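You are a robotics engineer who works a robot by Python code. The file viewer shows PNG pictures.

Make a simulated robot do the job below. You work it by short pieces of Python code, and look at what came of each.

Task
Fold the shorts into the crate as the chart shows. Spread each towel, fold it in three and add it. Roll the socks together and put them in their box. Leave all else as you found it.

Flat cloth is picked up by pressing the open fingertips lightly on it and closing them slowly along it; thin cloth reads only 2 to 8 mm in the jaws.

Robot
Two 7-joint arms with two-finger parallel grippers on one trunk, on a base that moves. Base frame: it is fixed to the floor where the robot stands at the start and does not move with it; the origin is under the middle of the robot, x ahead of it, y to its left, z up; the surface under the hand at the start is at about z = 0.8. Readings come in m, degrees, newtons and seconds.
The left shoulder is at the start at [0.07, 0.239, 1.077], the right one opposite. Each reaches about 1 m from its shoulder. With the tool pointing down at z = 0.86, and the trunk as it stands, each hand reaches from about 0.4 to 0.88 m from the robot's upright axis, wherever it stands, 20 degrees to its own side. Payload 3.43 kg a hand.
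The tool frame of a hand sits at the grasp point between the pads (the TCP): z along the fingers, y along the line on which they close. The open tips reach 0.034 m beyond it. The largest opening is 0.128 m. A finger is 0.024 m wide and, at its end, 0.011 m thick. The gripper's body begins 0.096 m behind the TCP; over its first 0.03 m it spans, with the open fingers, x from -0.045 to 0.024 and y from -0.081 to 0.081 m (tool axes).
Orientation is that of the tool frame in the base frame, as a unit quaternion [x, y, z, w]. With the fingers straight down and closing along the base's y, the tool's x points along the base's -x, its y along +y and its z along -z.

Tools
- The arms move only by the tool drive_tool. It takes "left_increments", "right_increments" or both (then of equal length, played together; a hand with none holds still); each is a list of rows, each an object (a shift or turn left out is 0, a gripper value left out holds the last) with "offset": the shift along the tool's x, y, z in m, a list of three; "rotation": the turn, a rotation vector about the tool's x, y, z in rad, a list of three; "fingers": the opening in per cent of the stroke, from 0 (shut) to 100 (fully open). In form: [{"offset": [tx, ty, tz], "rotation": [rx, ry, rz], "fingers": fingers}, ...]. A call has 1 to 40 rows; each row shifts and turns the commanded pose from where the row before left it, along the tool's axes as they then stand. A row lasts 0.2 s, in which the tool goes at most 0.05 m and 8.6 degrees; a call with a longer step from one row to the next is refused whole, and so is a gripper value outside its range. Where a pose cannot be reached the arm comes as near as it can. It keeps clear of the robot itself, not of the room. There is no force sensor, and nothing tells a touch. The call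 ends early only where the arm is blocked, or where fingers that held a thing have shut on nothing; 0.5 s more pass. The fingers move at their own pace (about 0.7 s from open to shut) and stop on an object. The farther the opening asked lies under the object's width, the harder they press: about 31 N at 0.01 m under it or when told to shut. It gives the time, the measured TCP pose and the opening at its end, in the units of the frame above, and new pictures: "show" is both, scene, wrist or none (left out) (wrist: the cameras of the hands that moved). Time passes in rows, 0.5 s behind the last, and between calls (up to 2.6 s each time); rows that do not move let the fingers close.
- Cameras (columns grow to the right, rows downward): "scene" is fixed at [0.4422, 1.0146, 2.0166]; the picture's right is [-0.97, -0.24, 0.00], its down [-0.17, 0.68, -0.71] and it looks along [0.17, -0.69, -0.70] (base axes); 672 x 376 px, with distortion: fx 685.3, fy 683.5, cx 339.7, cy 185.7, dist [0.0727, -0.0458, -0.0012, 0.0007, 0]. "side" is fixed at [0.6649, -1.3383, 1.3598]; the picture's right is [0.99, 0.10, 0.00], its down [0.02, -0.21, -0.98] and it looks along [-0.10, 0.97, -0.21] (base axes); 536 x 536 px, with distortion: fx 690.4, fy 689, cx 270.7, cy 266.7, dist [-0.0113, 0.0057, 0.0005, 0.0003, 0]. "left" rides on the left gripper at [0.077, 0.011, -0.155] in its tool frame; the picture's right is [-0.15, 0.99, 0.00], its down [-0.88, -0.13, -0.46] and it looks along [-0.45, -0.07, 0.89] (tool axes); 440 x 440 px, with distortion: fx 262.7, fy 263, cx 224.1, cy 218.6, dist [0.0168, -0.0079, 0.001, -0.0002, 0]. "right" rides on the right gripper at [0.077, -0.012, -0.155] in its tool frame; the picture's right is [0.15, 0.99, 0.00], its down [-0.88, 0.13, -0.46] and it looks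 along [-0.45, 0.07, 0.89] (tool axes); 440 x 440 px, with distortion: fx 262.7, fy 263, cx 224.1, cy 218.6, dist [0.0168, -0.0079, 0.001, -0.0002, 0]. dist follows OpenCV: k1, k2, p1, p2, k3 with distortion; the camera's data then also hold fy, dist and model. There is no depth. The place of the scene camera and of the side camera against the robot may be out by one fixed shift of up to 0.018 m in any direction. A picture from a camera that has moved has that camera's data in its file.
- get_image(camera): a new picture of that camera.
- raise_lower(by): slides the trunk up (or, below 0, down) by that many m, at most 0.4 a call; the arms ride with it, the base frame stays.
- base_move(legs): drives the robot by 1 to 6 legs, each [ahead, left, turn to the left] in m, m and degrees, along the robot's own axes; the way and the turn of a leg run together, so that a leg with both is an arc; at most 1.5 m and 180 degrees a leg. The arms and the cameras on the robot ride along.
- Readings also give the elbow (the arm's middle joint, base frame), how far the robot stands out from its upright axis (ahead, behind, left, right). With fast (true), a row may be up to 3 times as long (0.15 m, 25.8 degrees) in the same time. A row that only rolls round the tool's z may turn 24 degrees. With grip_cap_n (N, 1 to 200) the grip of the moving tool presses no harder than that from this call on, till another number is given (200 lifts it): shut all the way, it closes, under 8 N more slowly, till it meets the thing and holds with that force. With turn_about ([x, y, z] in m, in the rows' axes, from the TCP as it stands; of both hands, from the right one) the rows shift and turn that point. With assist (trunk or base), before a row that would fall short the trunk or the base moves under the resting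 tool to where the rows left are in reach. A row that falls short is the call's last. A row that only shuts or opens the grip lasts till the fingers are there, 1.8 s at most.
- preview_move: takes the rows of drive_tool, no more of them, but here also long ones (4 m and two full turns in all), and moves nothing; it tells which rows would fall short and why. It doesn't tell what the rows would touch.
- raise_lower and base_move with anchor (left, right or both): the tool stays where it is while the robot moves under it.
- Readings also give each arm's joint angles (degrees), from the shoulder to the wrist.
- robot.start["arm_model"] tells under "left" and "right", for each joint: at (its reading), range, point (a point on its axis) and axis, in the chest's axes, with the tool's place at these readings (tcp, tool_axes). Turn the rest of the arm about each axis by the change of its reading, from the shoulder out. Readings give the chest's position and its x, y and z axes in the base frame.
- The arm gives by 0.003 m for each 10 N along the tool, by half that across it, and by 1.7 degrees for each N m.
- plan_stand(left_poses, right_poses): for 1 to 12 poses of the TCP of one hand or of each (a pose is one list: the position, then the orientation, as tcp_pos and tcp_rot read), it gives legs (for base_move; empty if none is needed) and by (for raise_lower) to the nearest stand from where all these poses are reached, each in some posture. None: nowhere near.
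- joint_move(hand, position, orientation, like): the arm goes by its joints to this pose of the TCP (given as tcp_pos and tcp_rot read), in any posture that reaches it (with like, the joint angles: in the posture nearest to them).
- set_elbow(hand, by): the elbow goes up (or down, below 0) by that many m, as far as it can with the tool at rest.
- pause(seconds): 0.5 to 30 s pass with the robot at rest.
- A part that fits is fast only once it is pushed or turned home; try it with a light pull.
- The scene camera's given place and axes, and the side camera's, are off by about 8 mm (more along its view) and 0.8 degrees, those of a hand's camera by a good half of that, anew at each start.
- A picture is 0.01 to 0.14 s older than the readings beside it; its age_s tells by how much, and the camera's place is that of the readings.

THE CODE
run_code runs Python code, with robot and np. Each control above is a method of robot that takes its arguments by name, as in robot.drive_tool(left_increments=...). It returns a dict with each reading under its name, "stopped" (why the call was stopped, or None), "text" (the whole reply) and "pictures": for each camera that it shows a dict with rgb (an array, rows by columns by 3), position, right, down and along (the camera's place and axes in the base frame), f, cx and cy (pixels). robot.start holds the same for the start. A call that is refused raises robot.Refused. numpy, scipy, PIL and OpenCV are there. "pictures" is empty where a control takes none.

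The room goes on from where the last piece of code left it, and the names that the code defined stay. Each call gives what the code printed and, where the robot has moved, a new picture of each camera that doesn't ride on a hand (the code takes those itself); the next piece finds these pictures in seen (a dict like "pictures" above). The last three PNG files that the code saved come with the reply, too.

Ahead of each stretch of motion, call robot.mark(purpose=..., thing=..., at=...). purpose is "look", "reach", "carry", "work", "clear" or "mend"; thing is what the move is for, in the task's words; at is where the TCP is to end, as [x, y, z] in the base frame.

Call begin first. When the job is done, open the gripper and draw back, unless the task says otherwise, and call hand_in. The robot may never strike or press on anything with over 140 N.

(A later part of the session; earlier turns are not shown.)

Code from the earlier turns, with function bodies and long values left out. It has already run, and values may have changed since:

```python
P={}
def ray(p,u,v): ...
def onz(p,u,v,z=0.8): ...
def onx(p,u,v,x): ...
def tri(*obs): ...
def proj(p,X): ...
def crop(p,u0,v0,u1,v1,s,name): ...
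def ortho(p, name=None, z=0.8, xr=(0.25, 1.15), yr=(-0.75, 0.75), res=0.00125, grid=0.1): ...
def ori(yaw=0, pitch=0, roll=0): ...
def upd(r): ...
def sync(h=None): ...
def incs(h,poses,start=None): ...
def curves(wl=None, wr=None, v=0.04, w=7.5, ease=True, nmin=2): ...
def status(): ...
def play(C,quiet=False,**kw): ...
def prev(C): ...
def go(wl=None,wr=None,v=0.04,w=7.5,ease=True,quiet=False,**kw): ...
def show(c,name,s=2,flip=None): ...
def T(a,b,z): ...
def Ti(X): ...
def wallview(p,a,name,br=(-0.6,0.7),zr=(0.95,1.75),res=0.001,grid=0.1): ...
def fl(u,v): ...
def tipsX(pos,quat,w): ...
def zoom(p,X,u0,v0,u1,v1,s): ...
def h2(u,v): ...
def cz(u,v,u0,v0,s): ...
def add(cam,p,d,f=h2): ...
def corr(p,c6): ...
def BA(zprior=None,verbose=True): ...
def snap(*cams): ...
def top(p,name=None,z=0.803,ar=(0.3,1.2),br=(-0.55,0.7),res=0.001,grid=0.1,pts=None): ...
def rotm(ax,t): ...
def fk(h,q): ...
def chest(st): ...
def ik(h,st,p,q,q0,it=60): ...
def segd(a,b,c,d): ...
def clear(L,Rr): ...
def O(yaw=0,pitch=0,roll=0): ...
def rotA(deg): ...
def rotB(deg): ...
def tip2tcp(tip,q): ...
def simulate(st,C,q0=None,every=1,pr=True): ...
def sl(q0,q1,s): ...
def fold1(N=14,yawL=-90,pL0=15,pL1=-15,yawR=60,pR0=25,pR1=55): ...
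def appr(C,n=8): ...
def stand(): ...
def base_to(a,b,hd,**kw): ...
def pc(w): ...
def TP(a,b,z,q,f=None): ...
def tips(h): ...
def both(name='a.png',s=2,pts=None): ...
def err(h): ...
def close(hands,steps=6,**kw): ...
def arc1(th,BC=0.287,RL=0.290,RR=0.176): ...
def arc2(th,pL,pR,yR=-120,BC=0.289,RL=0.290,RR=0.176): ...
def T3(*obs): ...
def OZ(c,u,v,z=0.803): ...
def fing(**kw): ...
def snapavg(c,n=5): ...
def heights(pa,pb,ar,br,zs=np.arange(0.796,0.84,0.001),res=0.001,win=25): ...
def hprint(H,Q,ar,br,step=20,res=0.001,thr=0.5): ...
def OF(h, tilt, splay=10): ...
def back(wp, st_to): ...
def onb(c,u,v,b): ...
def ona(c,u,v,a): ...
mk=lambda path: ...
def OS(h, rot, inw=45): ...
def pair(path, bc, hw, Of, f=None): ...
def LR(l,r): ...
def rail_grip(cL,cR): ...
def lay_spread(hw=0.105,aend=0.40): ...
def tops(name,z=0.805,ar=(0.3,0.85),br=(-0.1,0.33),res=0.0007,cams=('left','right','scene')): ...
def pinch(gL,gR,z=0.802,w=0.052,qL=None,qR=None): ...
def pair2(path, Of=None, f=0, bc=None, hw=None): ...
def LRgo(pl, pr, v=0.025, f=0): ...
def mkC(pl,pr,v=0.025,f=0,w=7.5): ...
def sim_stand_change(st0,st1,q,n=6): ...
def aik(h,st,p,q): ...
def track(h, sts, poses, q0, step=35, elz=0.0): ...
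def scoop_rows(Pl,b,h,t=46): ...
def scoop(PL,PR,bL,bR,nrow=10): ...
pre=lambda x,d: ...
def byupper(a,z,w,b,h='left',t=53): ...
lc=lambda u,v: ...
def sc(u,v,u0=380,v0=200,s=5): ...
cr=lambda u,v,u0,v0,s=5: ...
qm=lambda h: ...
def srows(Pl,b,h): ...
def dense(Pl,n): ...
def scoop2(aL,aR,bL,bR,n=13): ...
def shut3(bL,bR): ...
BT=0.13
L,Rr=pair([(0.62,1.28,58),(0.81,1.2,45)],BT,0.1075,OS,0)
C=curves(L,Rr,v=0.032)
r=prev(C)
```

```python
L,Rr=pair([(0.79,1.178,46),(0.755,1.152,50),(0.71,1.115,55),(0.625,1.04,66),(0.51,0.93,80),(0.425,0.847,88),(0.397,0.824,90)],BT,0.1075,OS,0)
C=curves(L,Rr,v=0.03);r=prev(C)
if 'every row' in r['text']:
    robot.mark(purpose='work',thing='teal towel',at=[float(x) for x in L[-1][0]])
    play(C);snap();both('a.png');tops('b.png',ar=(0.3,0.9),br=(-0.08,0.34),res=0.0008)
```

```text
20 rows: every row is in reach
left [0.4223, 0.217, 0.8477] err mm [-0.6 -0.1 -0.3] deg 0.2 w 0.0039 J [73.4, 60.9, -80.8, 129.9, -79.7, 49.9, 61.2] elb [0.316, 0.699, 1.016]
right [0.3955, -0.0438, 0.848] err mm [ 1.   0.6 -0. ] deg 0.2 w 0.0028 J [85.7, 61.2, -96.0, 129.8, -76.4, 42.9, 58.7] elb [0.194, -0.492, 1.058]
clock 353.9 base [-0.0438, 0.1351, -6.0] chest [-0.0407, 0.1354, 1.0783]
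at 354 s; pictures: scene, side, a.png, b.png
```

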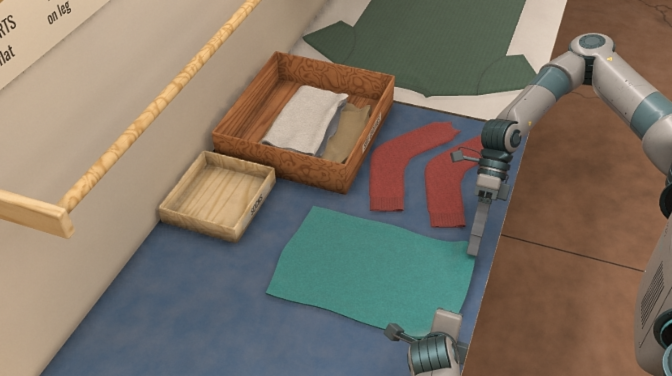

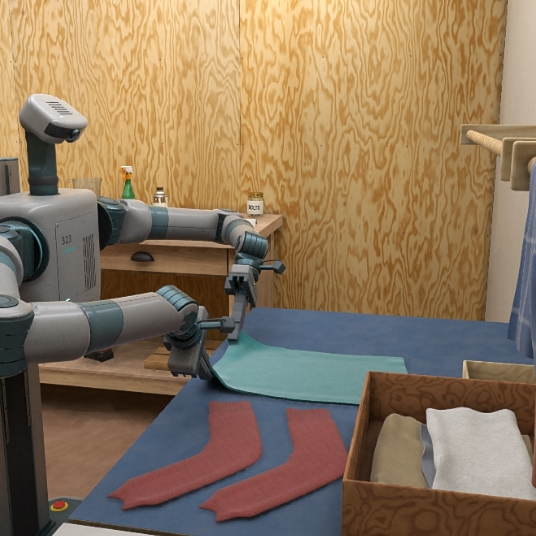

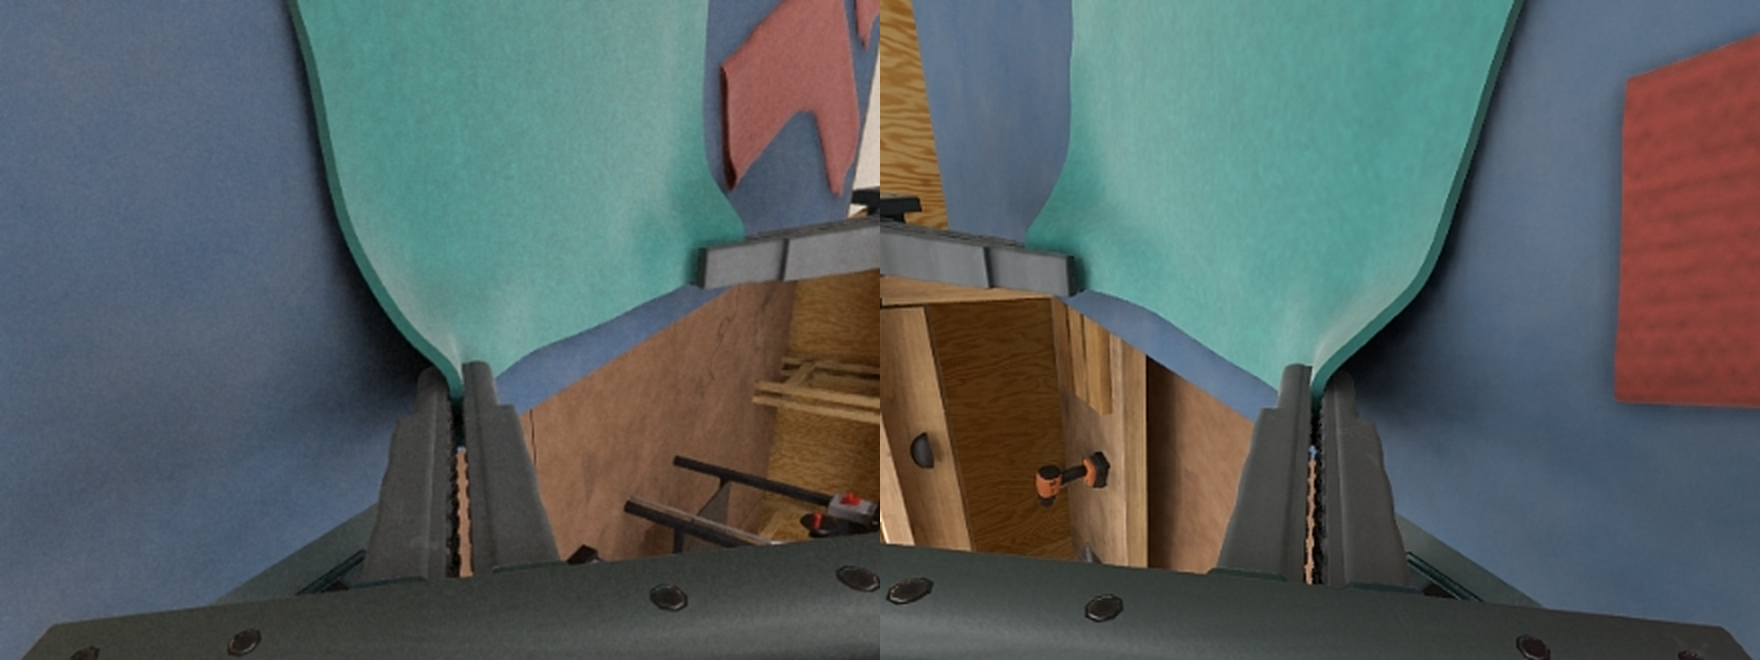

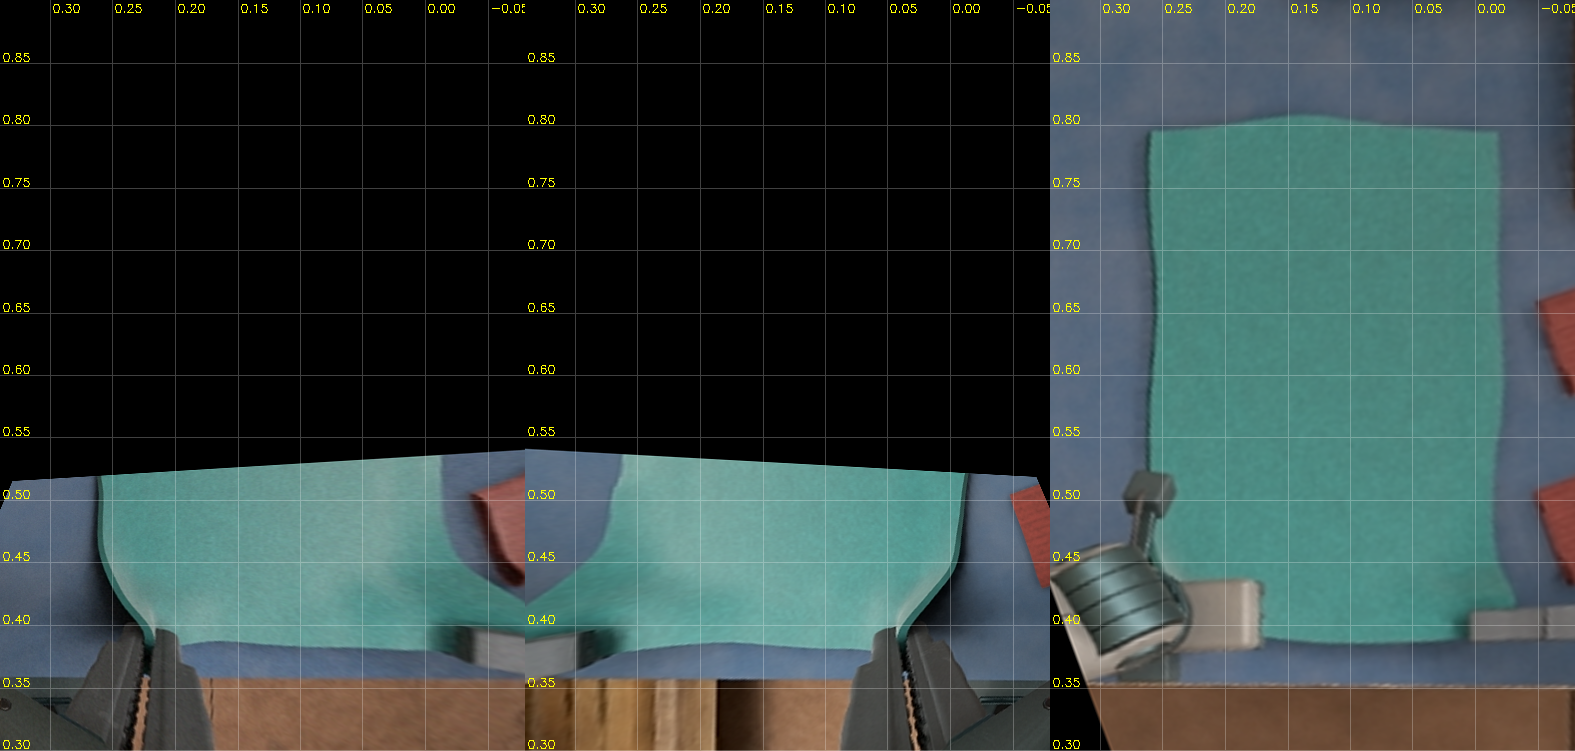

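```python
robot.mark(purpose='clear',thing='teal towel',at=[float(x) for x in T(0.512,0.25,0.90)])
L,Rr=pair([(0.397,0.823,90,0.109,20),(0.397,0.823,90,0.13,22),(0.397,0.826,90,0.165,22)],BT,0.1075,OS,0)
C=curves(L,Rr,v=0.018)
play(C,quiet=True)
robot.mark(purpose='reach',thing='teal towel',at=[float(x) for x in T(0.51,0.24,0.836)])
C=curves([TP(0.44,BT+0.168,0.88,qm('left'),35),TP(0.51,0.243,0.875,OF('left',0),pc(0.052))],[TP(0.44,BT-0.168,0.88,qm('right'),35),TP(0.51,0.006,0.875,OF('right',0),pc(0.052))],v=0.04,w=8.3)
r=prev(C)
if 'every row' in r['text']: play(C)
snap();tops('b.png',ar=(0.3,0.9),br=(-0.08,0.34),res=0.0008)
```

```text
13 rows: every row is in reach
left [0.5337, 0.1925, 0.9086] err mm [-0.2  0.1  0.1] deg 0.1 w 0.051 J [89.9, 36.1, -79.5, 108.7, -84.0, 90.3, -16.9] elb [0.438, 0.553, 1.084]
right [0.5083, -0.0548, 0.9088] err mm [1.3 0.2 0.3] deg 0.3 w 0.0504 J [98.0, 38.2, -90.6, 108.7, -79.4, 82.6, -19.2] elb [0.326, -0.385, 1.1281]
clock 358.4 base [-0.0438, 0.1351, -6.0] chest [-0.0396, 0.1352, 1.0781]
at 358 s; pictures: scene, side, b.png
```

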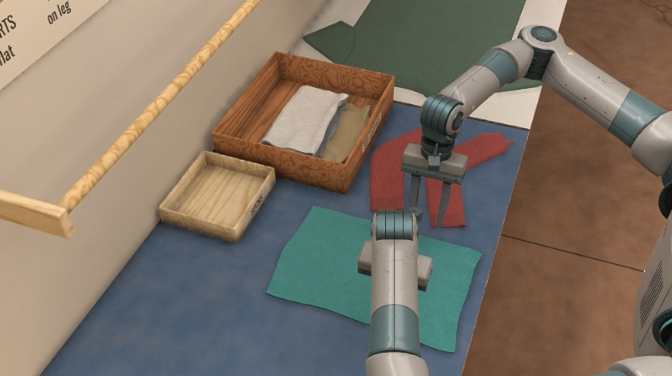

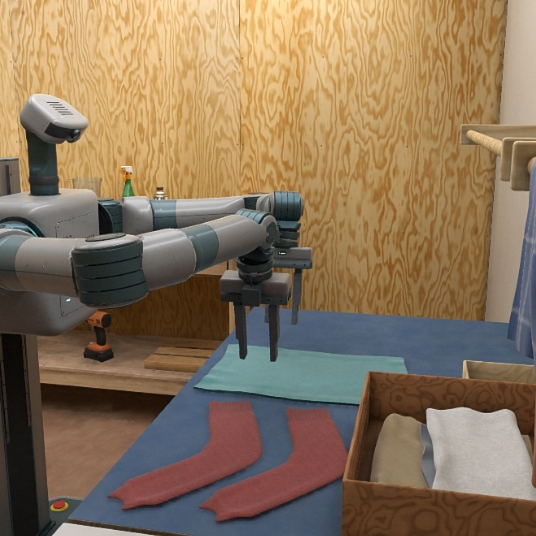

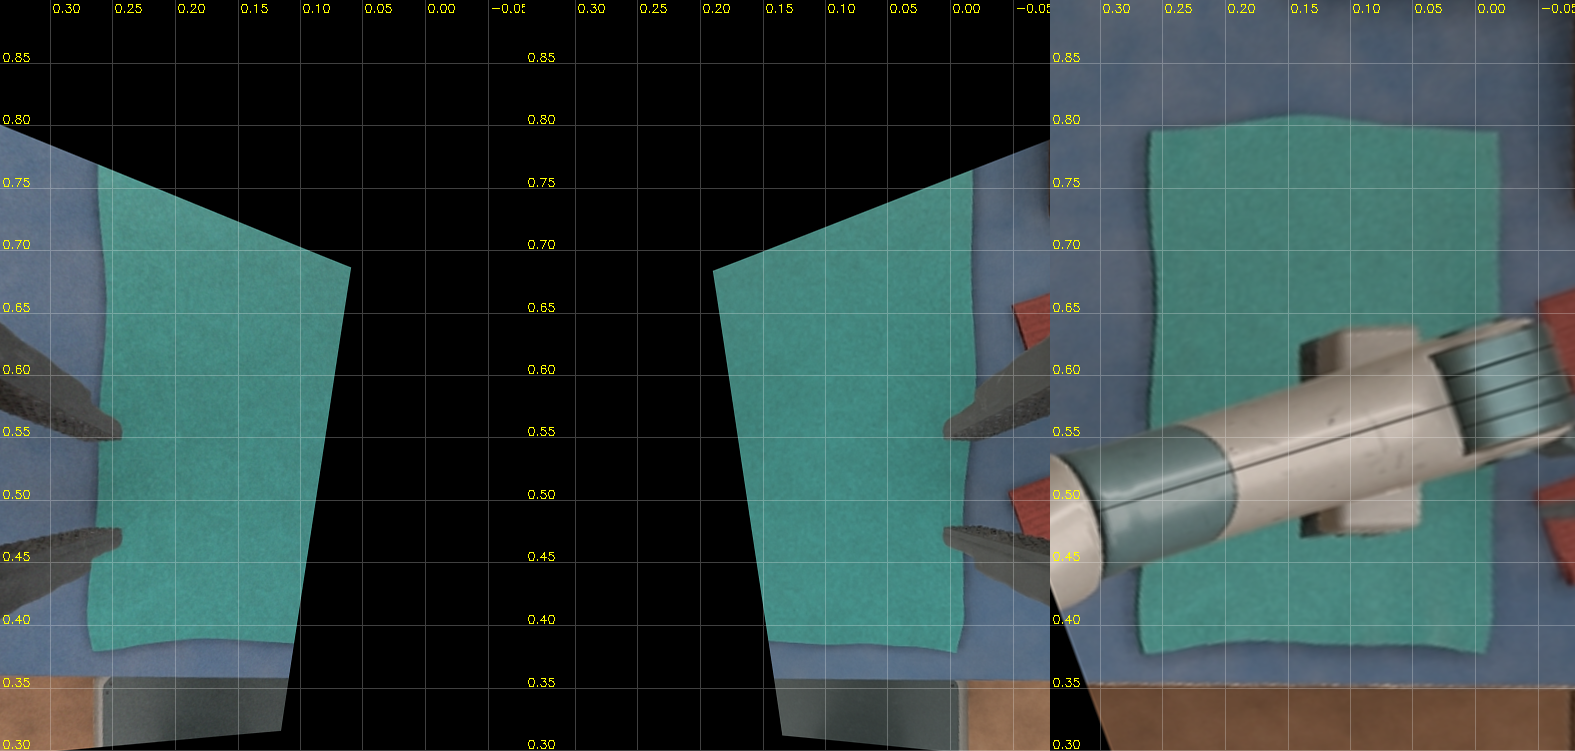

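```python
gL=(0.512,0.240);gR=(0.508,0.009)
pinch(gL,gR)
snap();both('a.png')
```

```text
give [-0.3 -0.1  3.3] [1.  0.5 2.8]
left [0.5354, 0.1887, 0.8391] err mm [-0.2 -0.5  3.7] deg 0.3 w 0.0067 J [84.7, 36.1, -83.4, 108.8, -90.1, 84.9, -17.6] elb [0.437, 0.553, 1.047]
right [0.5063, -0.0513, 0.8386] err mm [0.9 0.5 3.2] deg 0.1 w 0.0045 J [93.0, 38.0, -94.8, 109.7, -85.6, 76.8, -18.6] elb [0.33, -0.384, 1.093]
clock 366.8 base [-0.0438, 0.1351, -6.0] chest [-0.0411, 0.1355, 1.077]
at 367 s; pictures: scene, side, a.png
```

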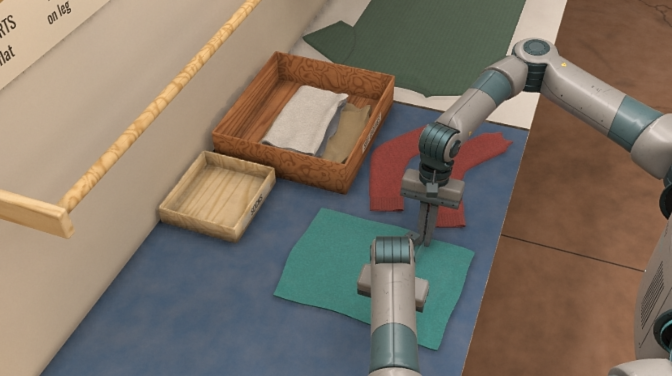

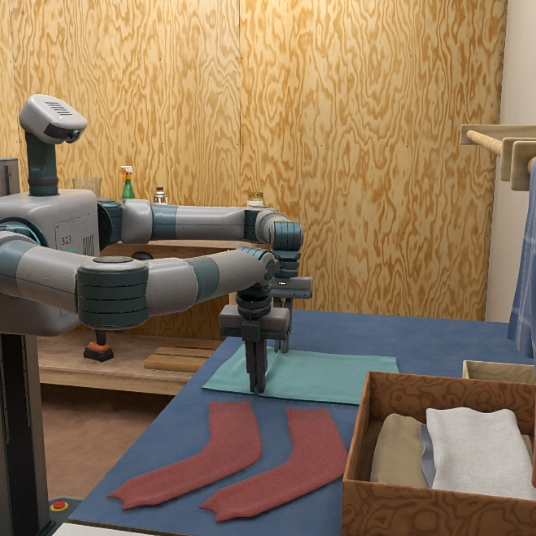

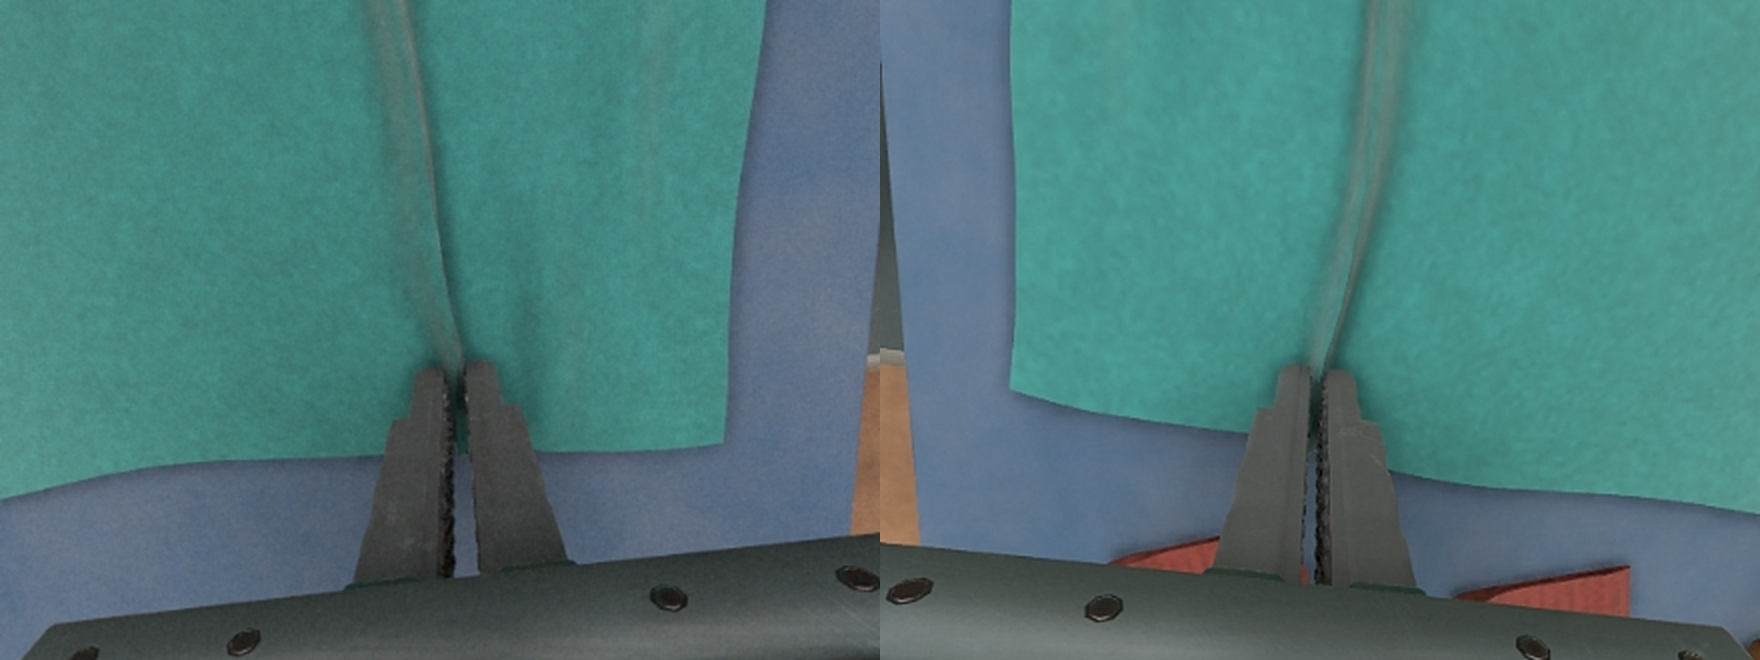

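```python
BF=0.1245;HW=0.1157
robot.mark(purpose='work',thing='teal towel',at=[float(x) for x in T(0.40,0.24,0.84)])
LRgo([(0.512,BF+HW,0.83,0),(0.535,BF+HW,0.92,0),(0.575,BF+HW,1.02,0),(0.60,BF+HW,1.095,0)],[(0.509,BF-HW,0.83,0),(0.535,BF-HW,0.92,0),(0.575,BF-HW,1.02,0),(0.60,BF-HW,1.095,0)],v=0.033)
base_to(-0.255,0.131,0)
print(tips('left'),tips('right'))
```

```text
left [0.6237, 0.1796, 1.1283] err mm [ 0.6 -0.3 -0.2] deg 0.1 w 0.0059 J [112.3, 24.4, -82.7, 73.5, -68.3, 102.6, -35.0] elb [0.436, 0.474, 1.235]
right [0.5986, -0.0616, 1.1286] err mm [1.8 0.3 0.1] deg 0.1 w 0.0042 J [113.3, 25.7, -84.6, 73.6, -67.2, 102.1, -36.2] elb [0.347, -0.304, 1.239]
clock 369.8 base [-0.0438, 0.1351, -6.0] chest [-0.039, 0.1352, 1.0775]
stopped None stand [-0.253  0.131  0.     1.078]
[0.4054 0.2414 1.0941] [0.4064 0.0104 1.0942]
at 372 s; pictures: scene, side
```

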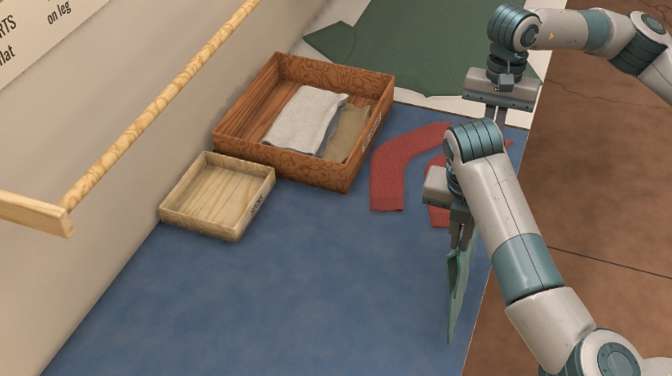

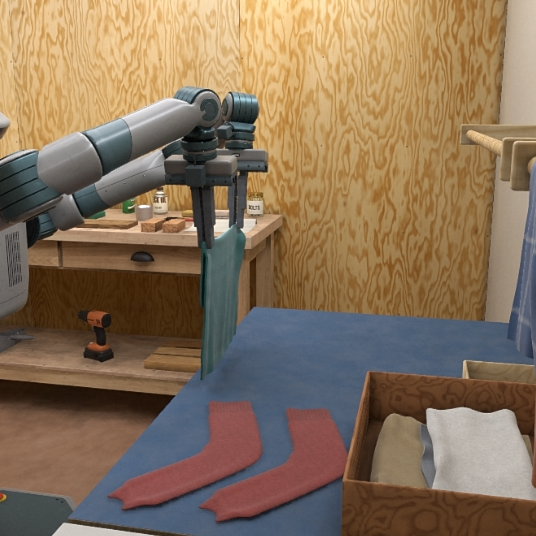

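```python
snap();both('a.png');crop(P['side'],130,200,330,420,5,'b.png');crop(P['scene'],360,120,560,376,4,'c.png')
```

```text
at 374 s; pictures: a.png, b.png, c.png
```

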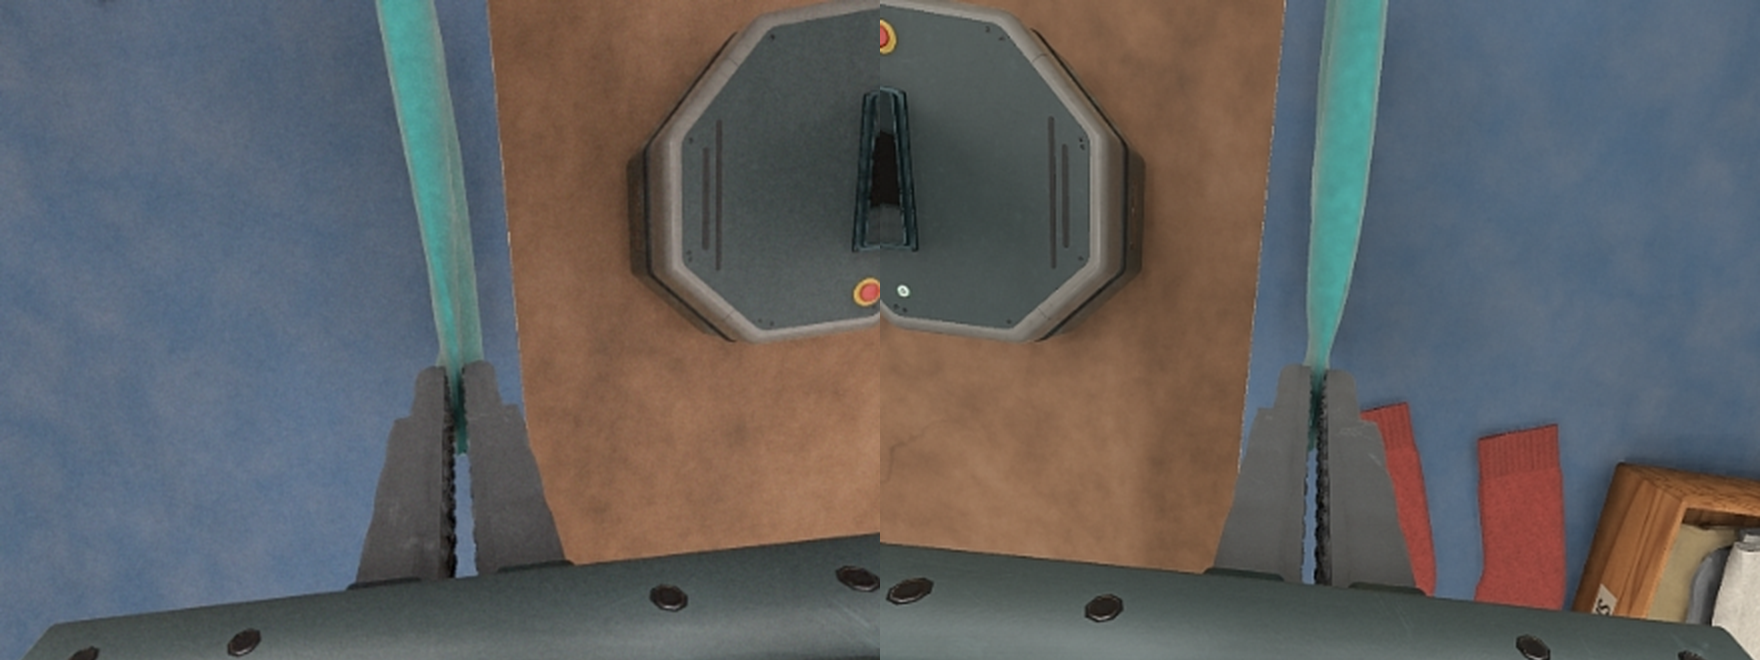

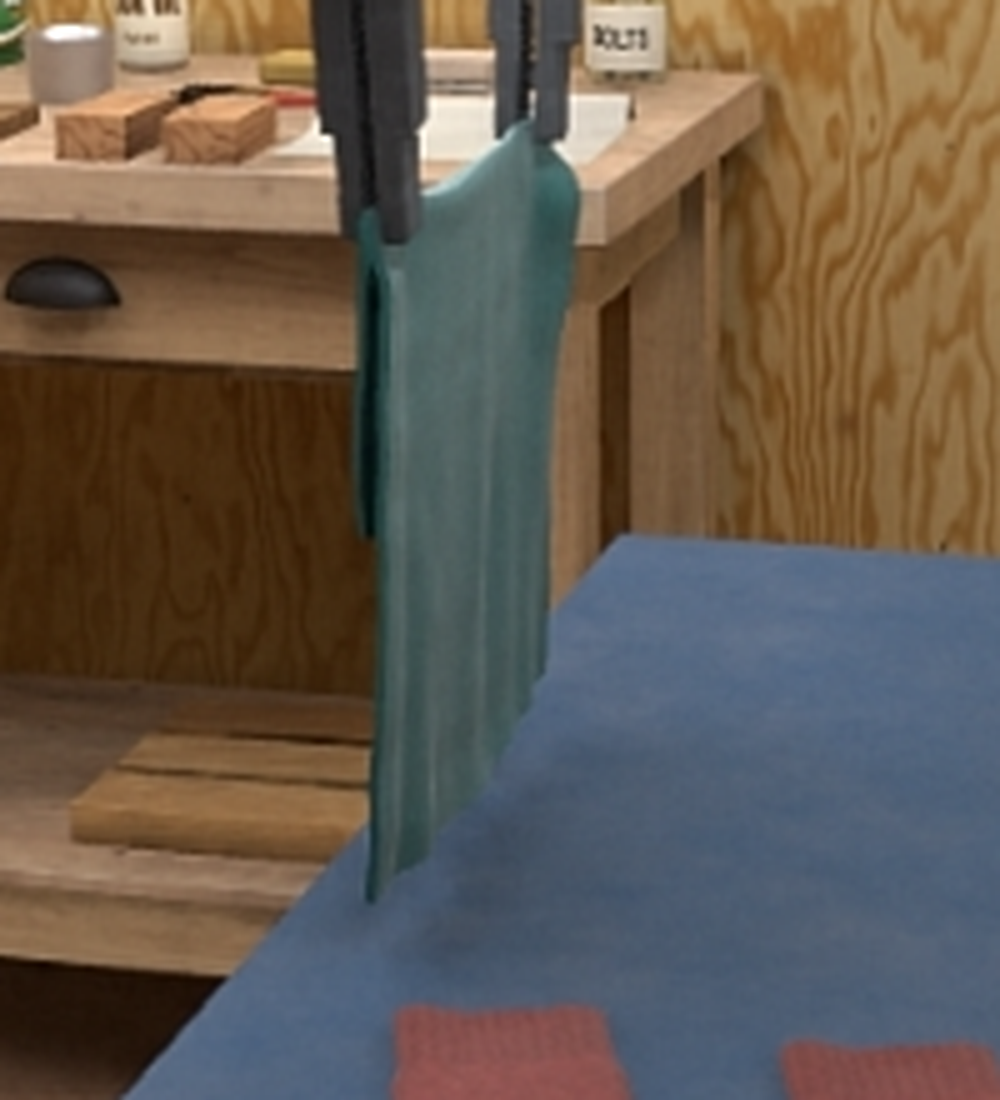

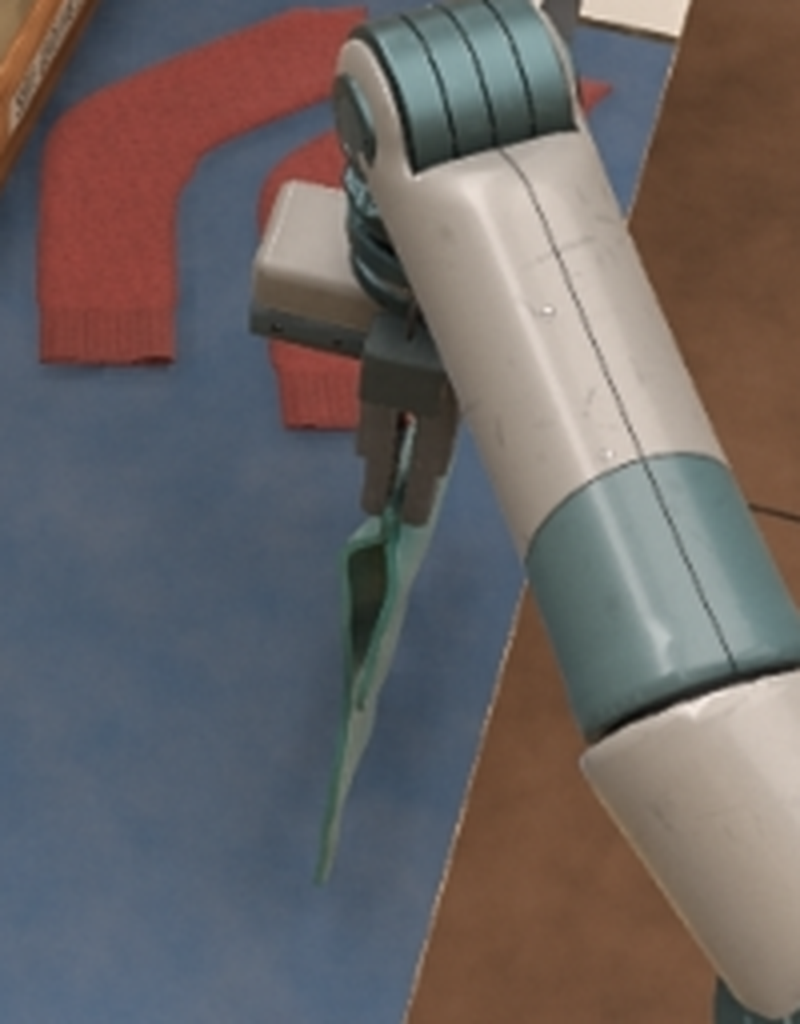

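```python
print('R long',onb(P['side'],*cr(370,903,130,200),-0.012),'R short',onb(P['side'],*cr(366,538,130,200),-0.012))
print('L long',T3((P['side'],*cr(546,672,130,200)),(P['scene'],*cr(321,885,360,120,4))))
pth=[(0.402,1.072,0),(0.43,1.043,3),(0.48,0.992,10),(0.527,0.947,18)]
LRgo([(a,BF+HW,z,t) for a,z,t in pth],[(a,BF-HW,z,t) for a,z,t in pth],v=0.022)
snap();both('a.png');crop(P['side'],130,230,330,420,5,'b.png');tops('c.png',ar=(0.3,0.65),br=(-0.08,0.34),res=0.0008)
```

```text
R long [ 0.4017 -0.012   0.8239] R short [ 0.4033 -0.012   0.9769]
L long (array([0.4057, 0.2662, 0.8315]), [0.0025, 0.0025])
left [0.5393, 0.1892, 0.9793] err mm [-0.9  0.3  0.5] deg 0.2 w 0.0059 J [100.1, 25.8, -87.5, 77.1, -90.5, 79.7, -39.6] elb [0.264, 0.503, 1.149]
right [0.5137, -0.0528, 0.9794] err mm [-0.2  0.1  0.6] deg 0.1 w 0.0042 J [100.8, 27.5, -88.9, 77.7, -89.4, 78.7, -40.5] elb [0.173, -0.297, 1.153]
clock 378.6 base [-0.237, 0.1571, -6.2] chest [-0.2334, 0.1575, 1.0775]
at 379 s; pictures: scene, side, a.png, b.png, c.png
```

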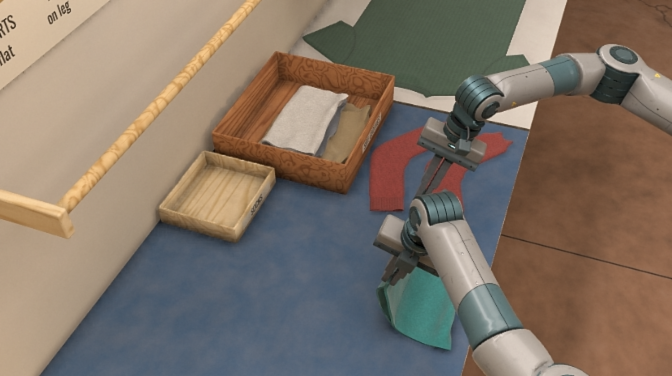

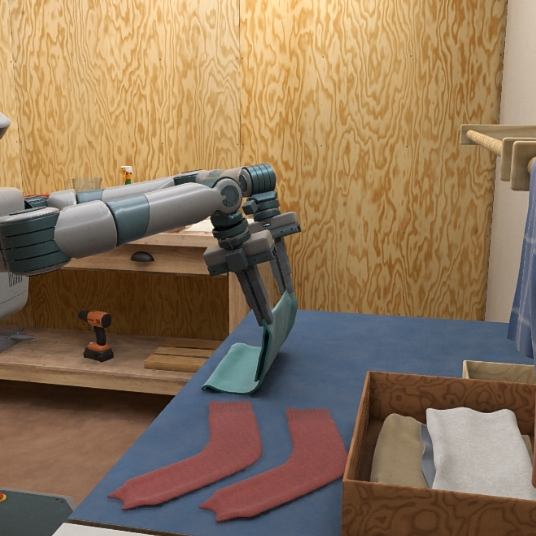

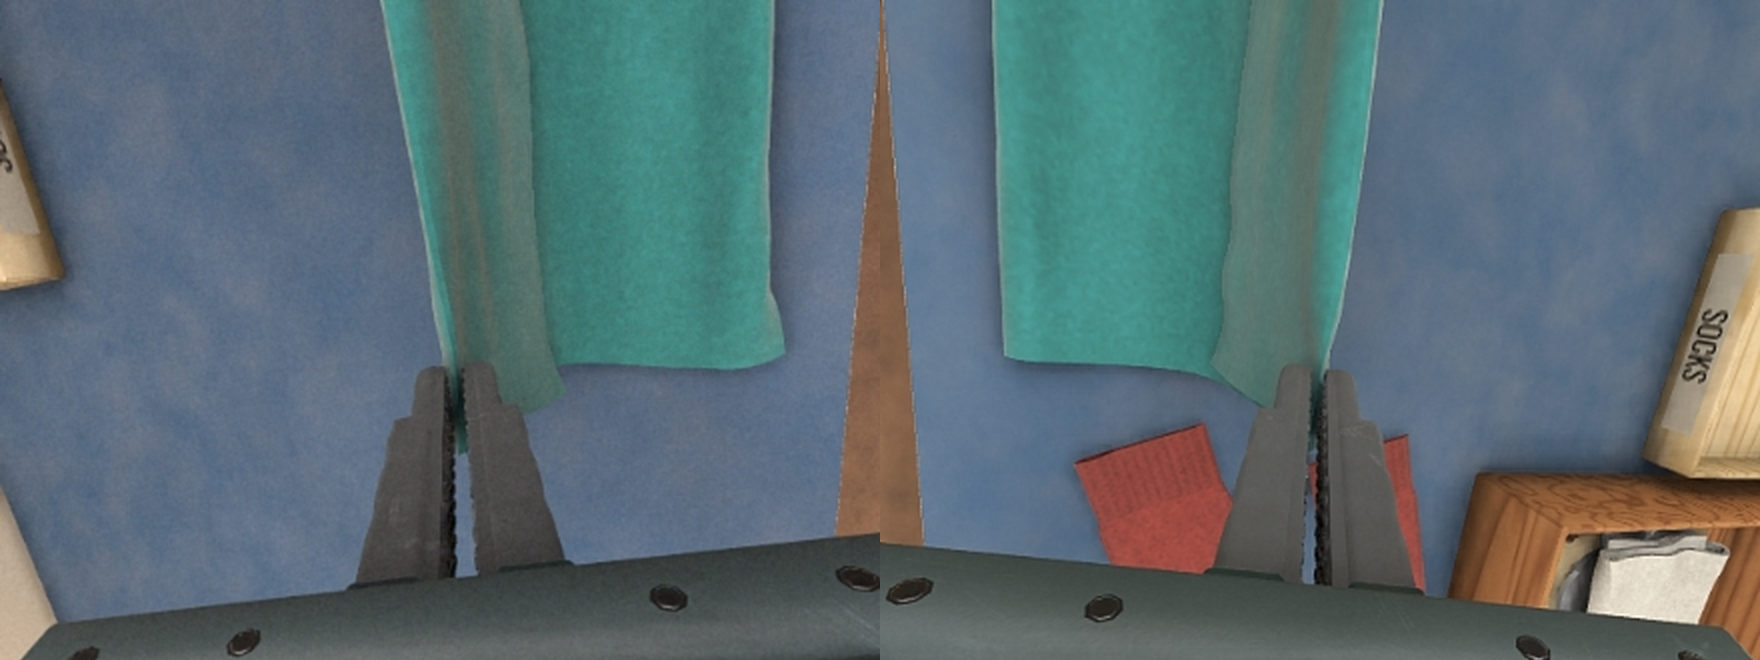

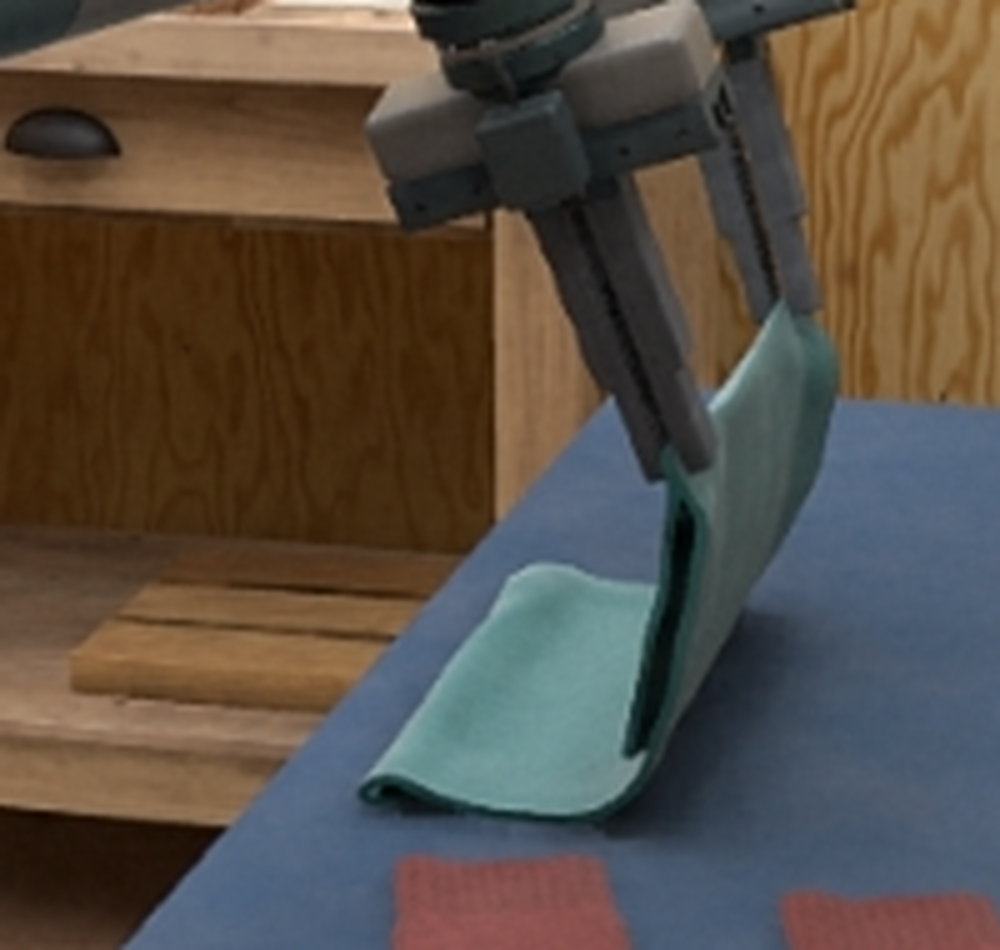

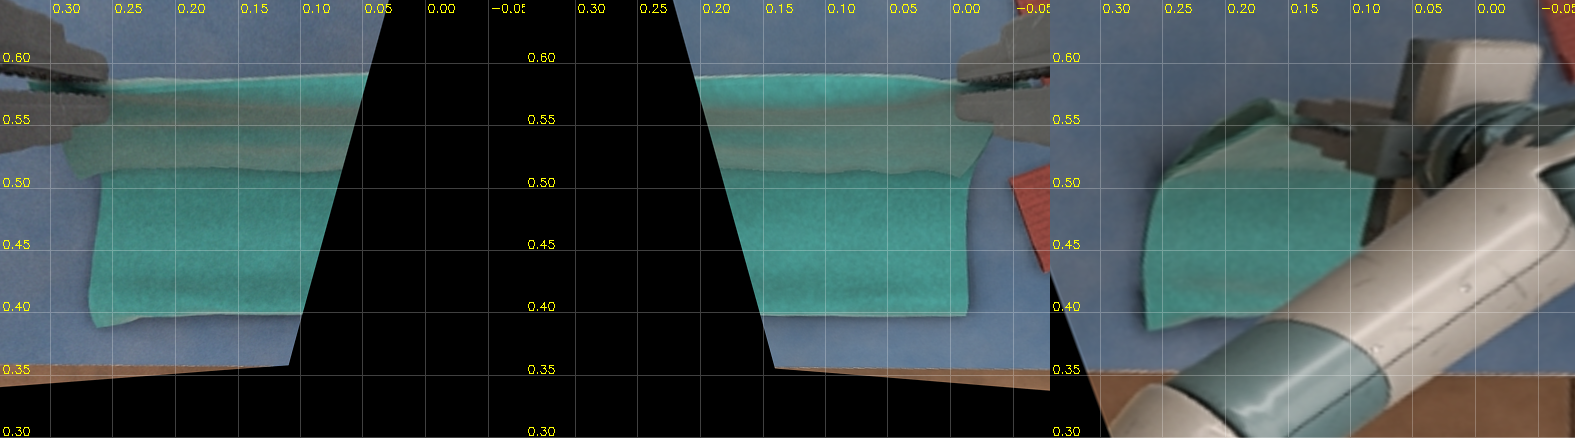

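```python
robot.mark(purpose='mend',thing='teal towel',at=[float(x) for x in T(0.565,0.24,0.98)])
pth=[(0.55,0.948,18),(0.577,0.948,18)]
LRgo([(a,BF+HW,z,t) for a,z,t in pth],[(a,BF-HW,z,t) for a,z,t in pth],v=0.014)
snap();both('a.png');crop(P['side'],130,230,330,420,5,'b.png');tops('c.png',ar=(0.3,0.65),br=(-0.08,0.34),res=0.0008)
```

```text
left [0.5898, 0.184, 0.9805] err mm [-0.1  0.5  0.7] deg 0.2 w 0.0059 J [99.4, 20.0, -87.0, 62.0, -89.7, 79.5, -49.1] elb [0.274, 0.461, 1.147]
right [0.5632, -0.0582, 0.9807] err mm [-0.5  0.1  0.9] deg 0.1 w 0.0042 J [100.0, 21.8, -88.2, 63.0, -88.5, 78.8, -49.6] elb [0.193, -0.258, 1.15]
clock 380.3 base [-0.237, 0.1571, -6.2] chest [-0.2331, 0.1574, 1.0775]
at 381 s; pictures: scene, side, a.png, b.png, c.png
```

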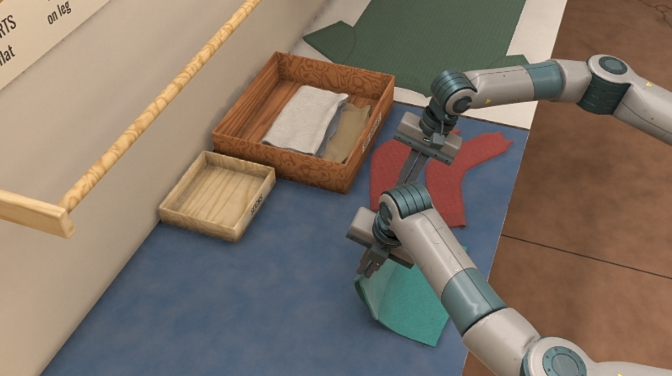

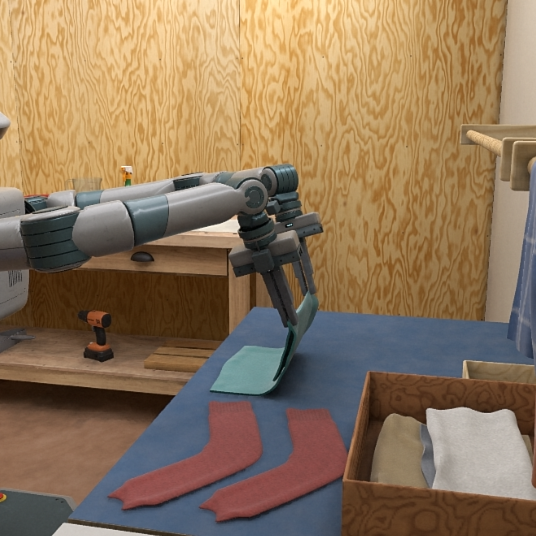

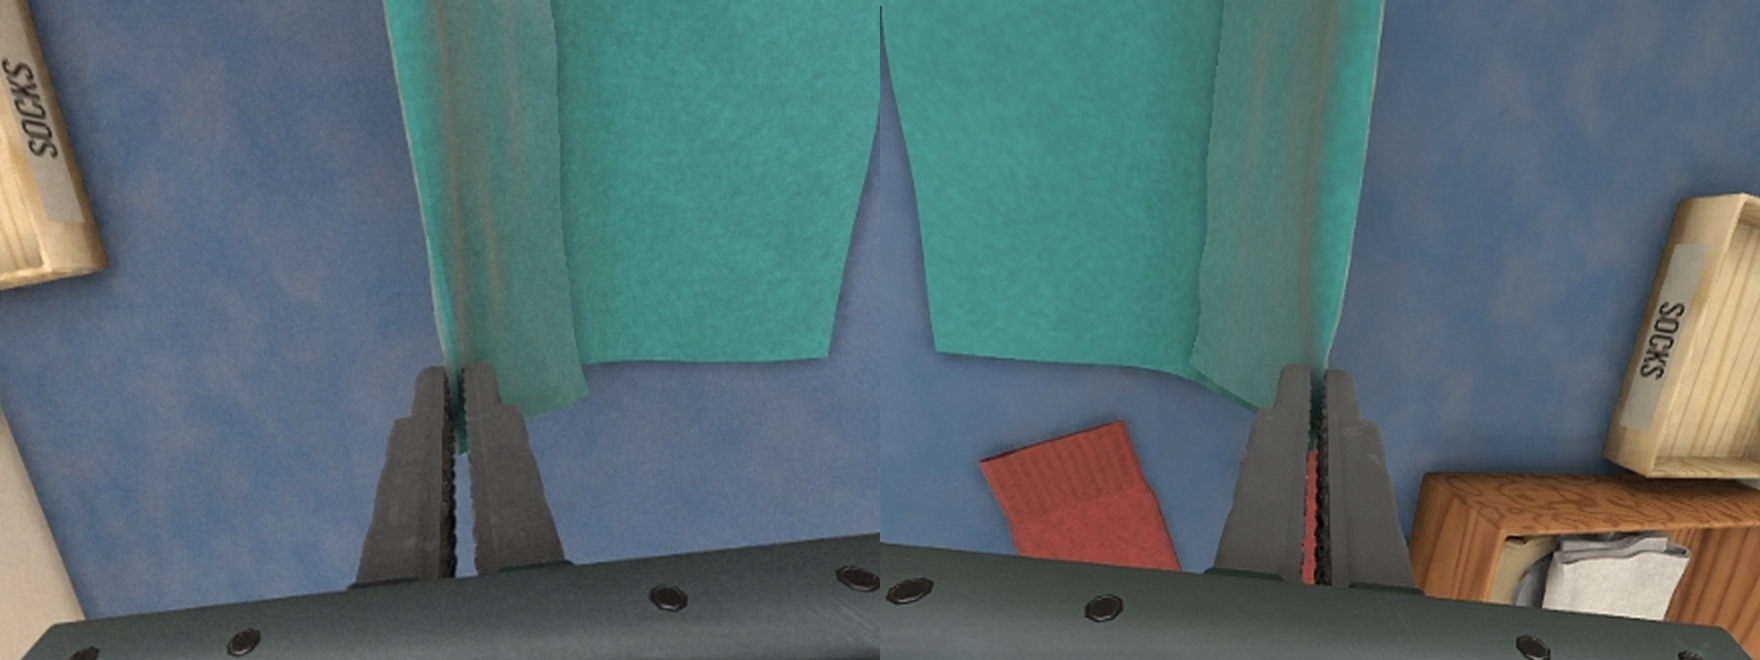

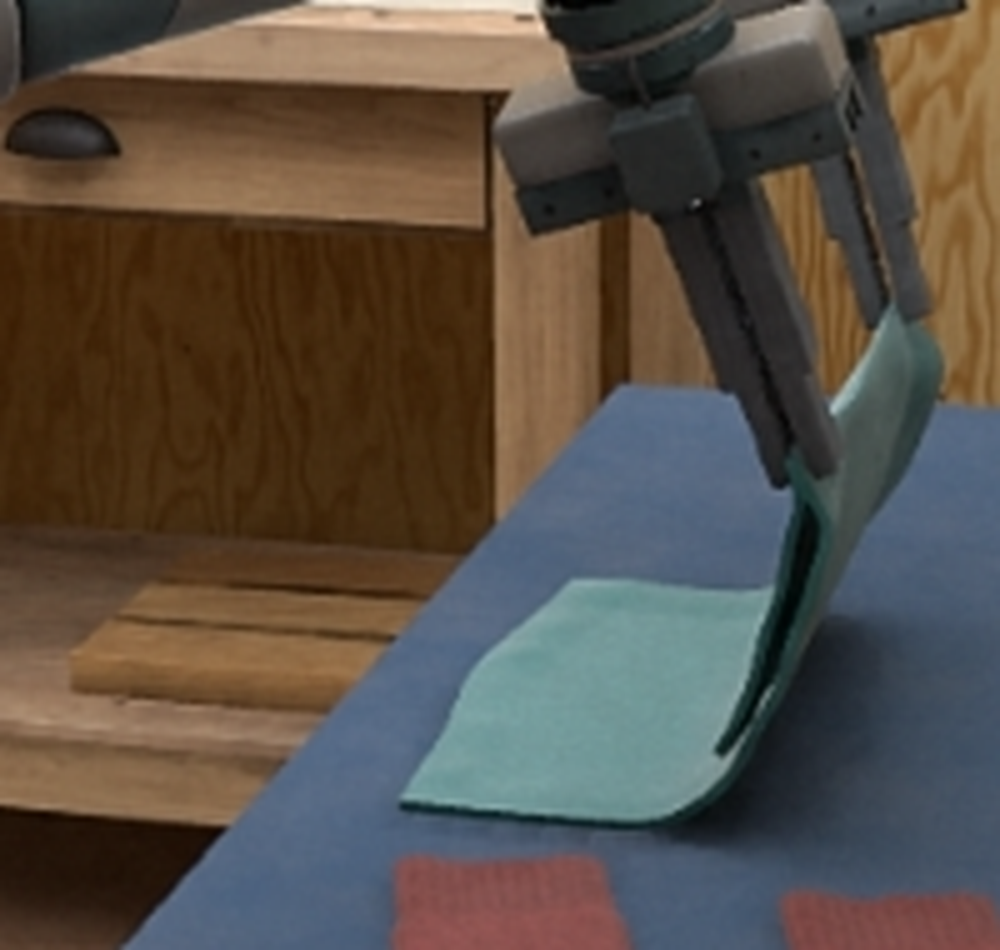

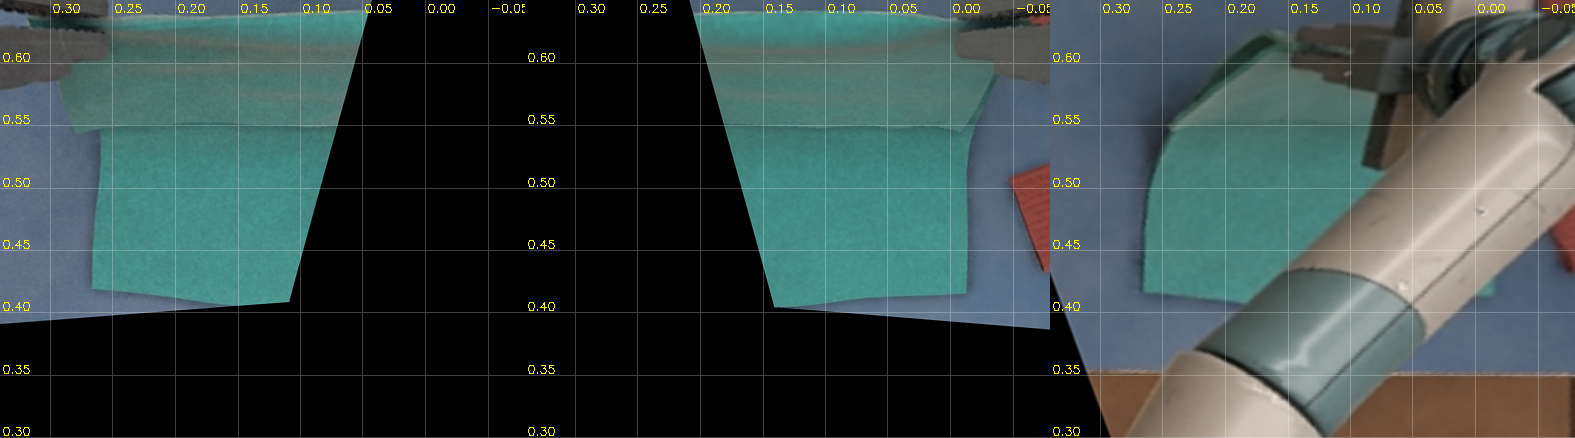

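```python
robot.mark(purpose='work',thing='teal towel',at=[float(x) for x in T(0.425,0.24,0.85)])
pth=[(0.538,0.924,20),(0.508,0.895,24),(0.473,0.861,22),(0.444,0.833,16),(0.425,0.817,10)]
LRgo([(a+0.002,BF+HW,z,t) for a,z,t in pth],[(a,BF-HW,z,t) for a,z,t in pth],v=0.02)
snap();both('a.png');crop(P['side'],130,260,330,420,5,'b.png');tops('c.png',z=0.81,ar=(0.3,0.65),br=(-0.08,0.34),res=0.0008)
```

```text
left [0.4449, 0.1994, 0.8508] err mm [-0.4  0.2  0.8] deg 0.3 w 0.0059 J [91.7, 32.4, -91.9, 95.8, -93.5, 75.1, -27.0] elb [0.254, 0.55, 1.088]
right [0.4169, -0.0424, 0.8509] err mm [-0.1 -0.   0.9] deg 0.3 w 0.0042 J [92.9, 34.3, -93.6, 96.7, -92.4, 73.9, -28.0] elb [0.152, -0.34, 1.095]
clock 383.7 base [-0.237, 0.1571, -6.2] chest [-0.2338, 0.1576, 1.0777]
at 384 s; pictures: scene, side, a.png, b.png, c.png
```

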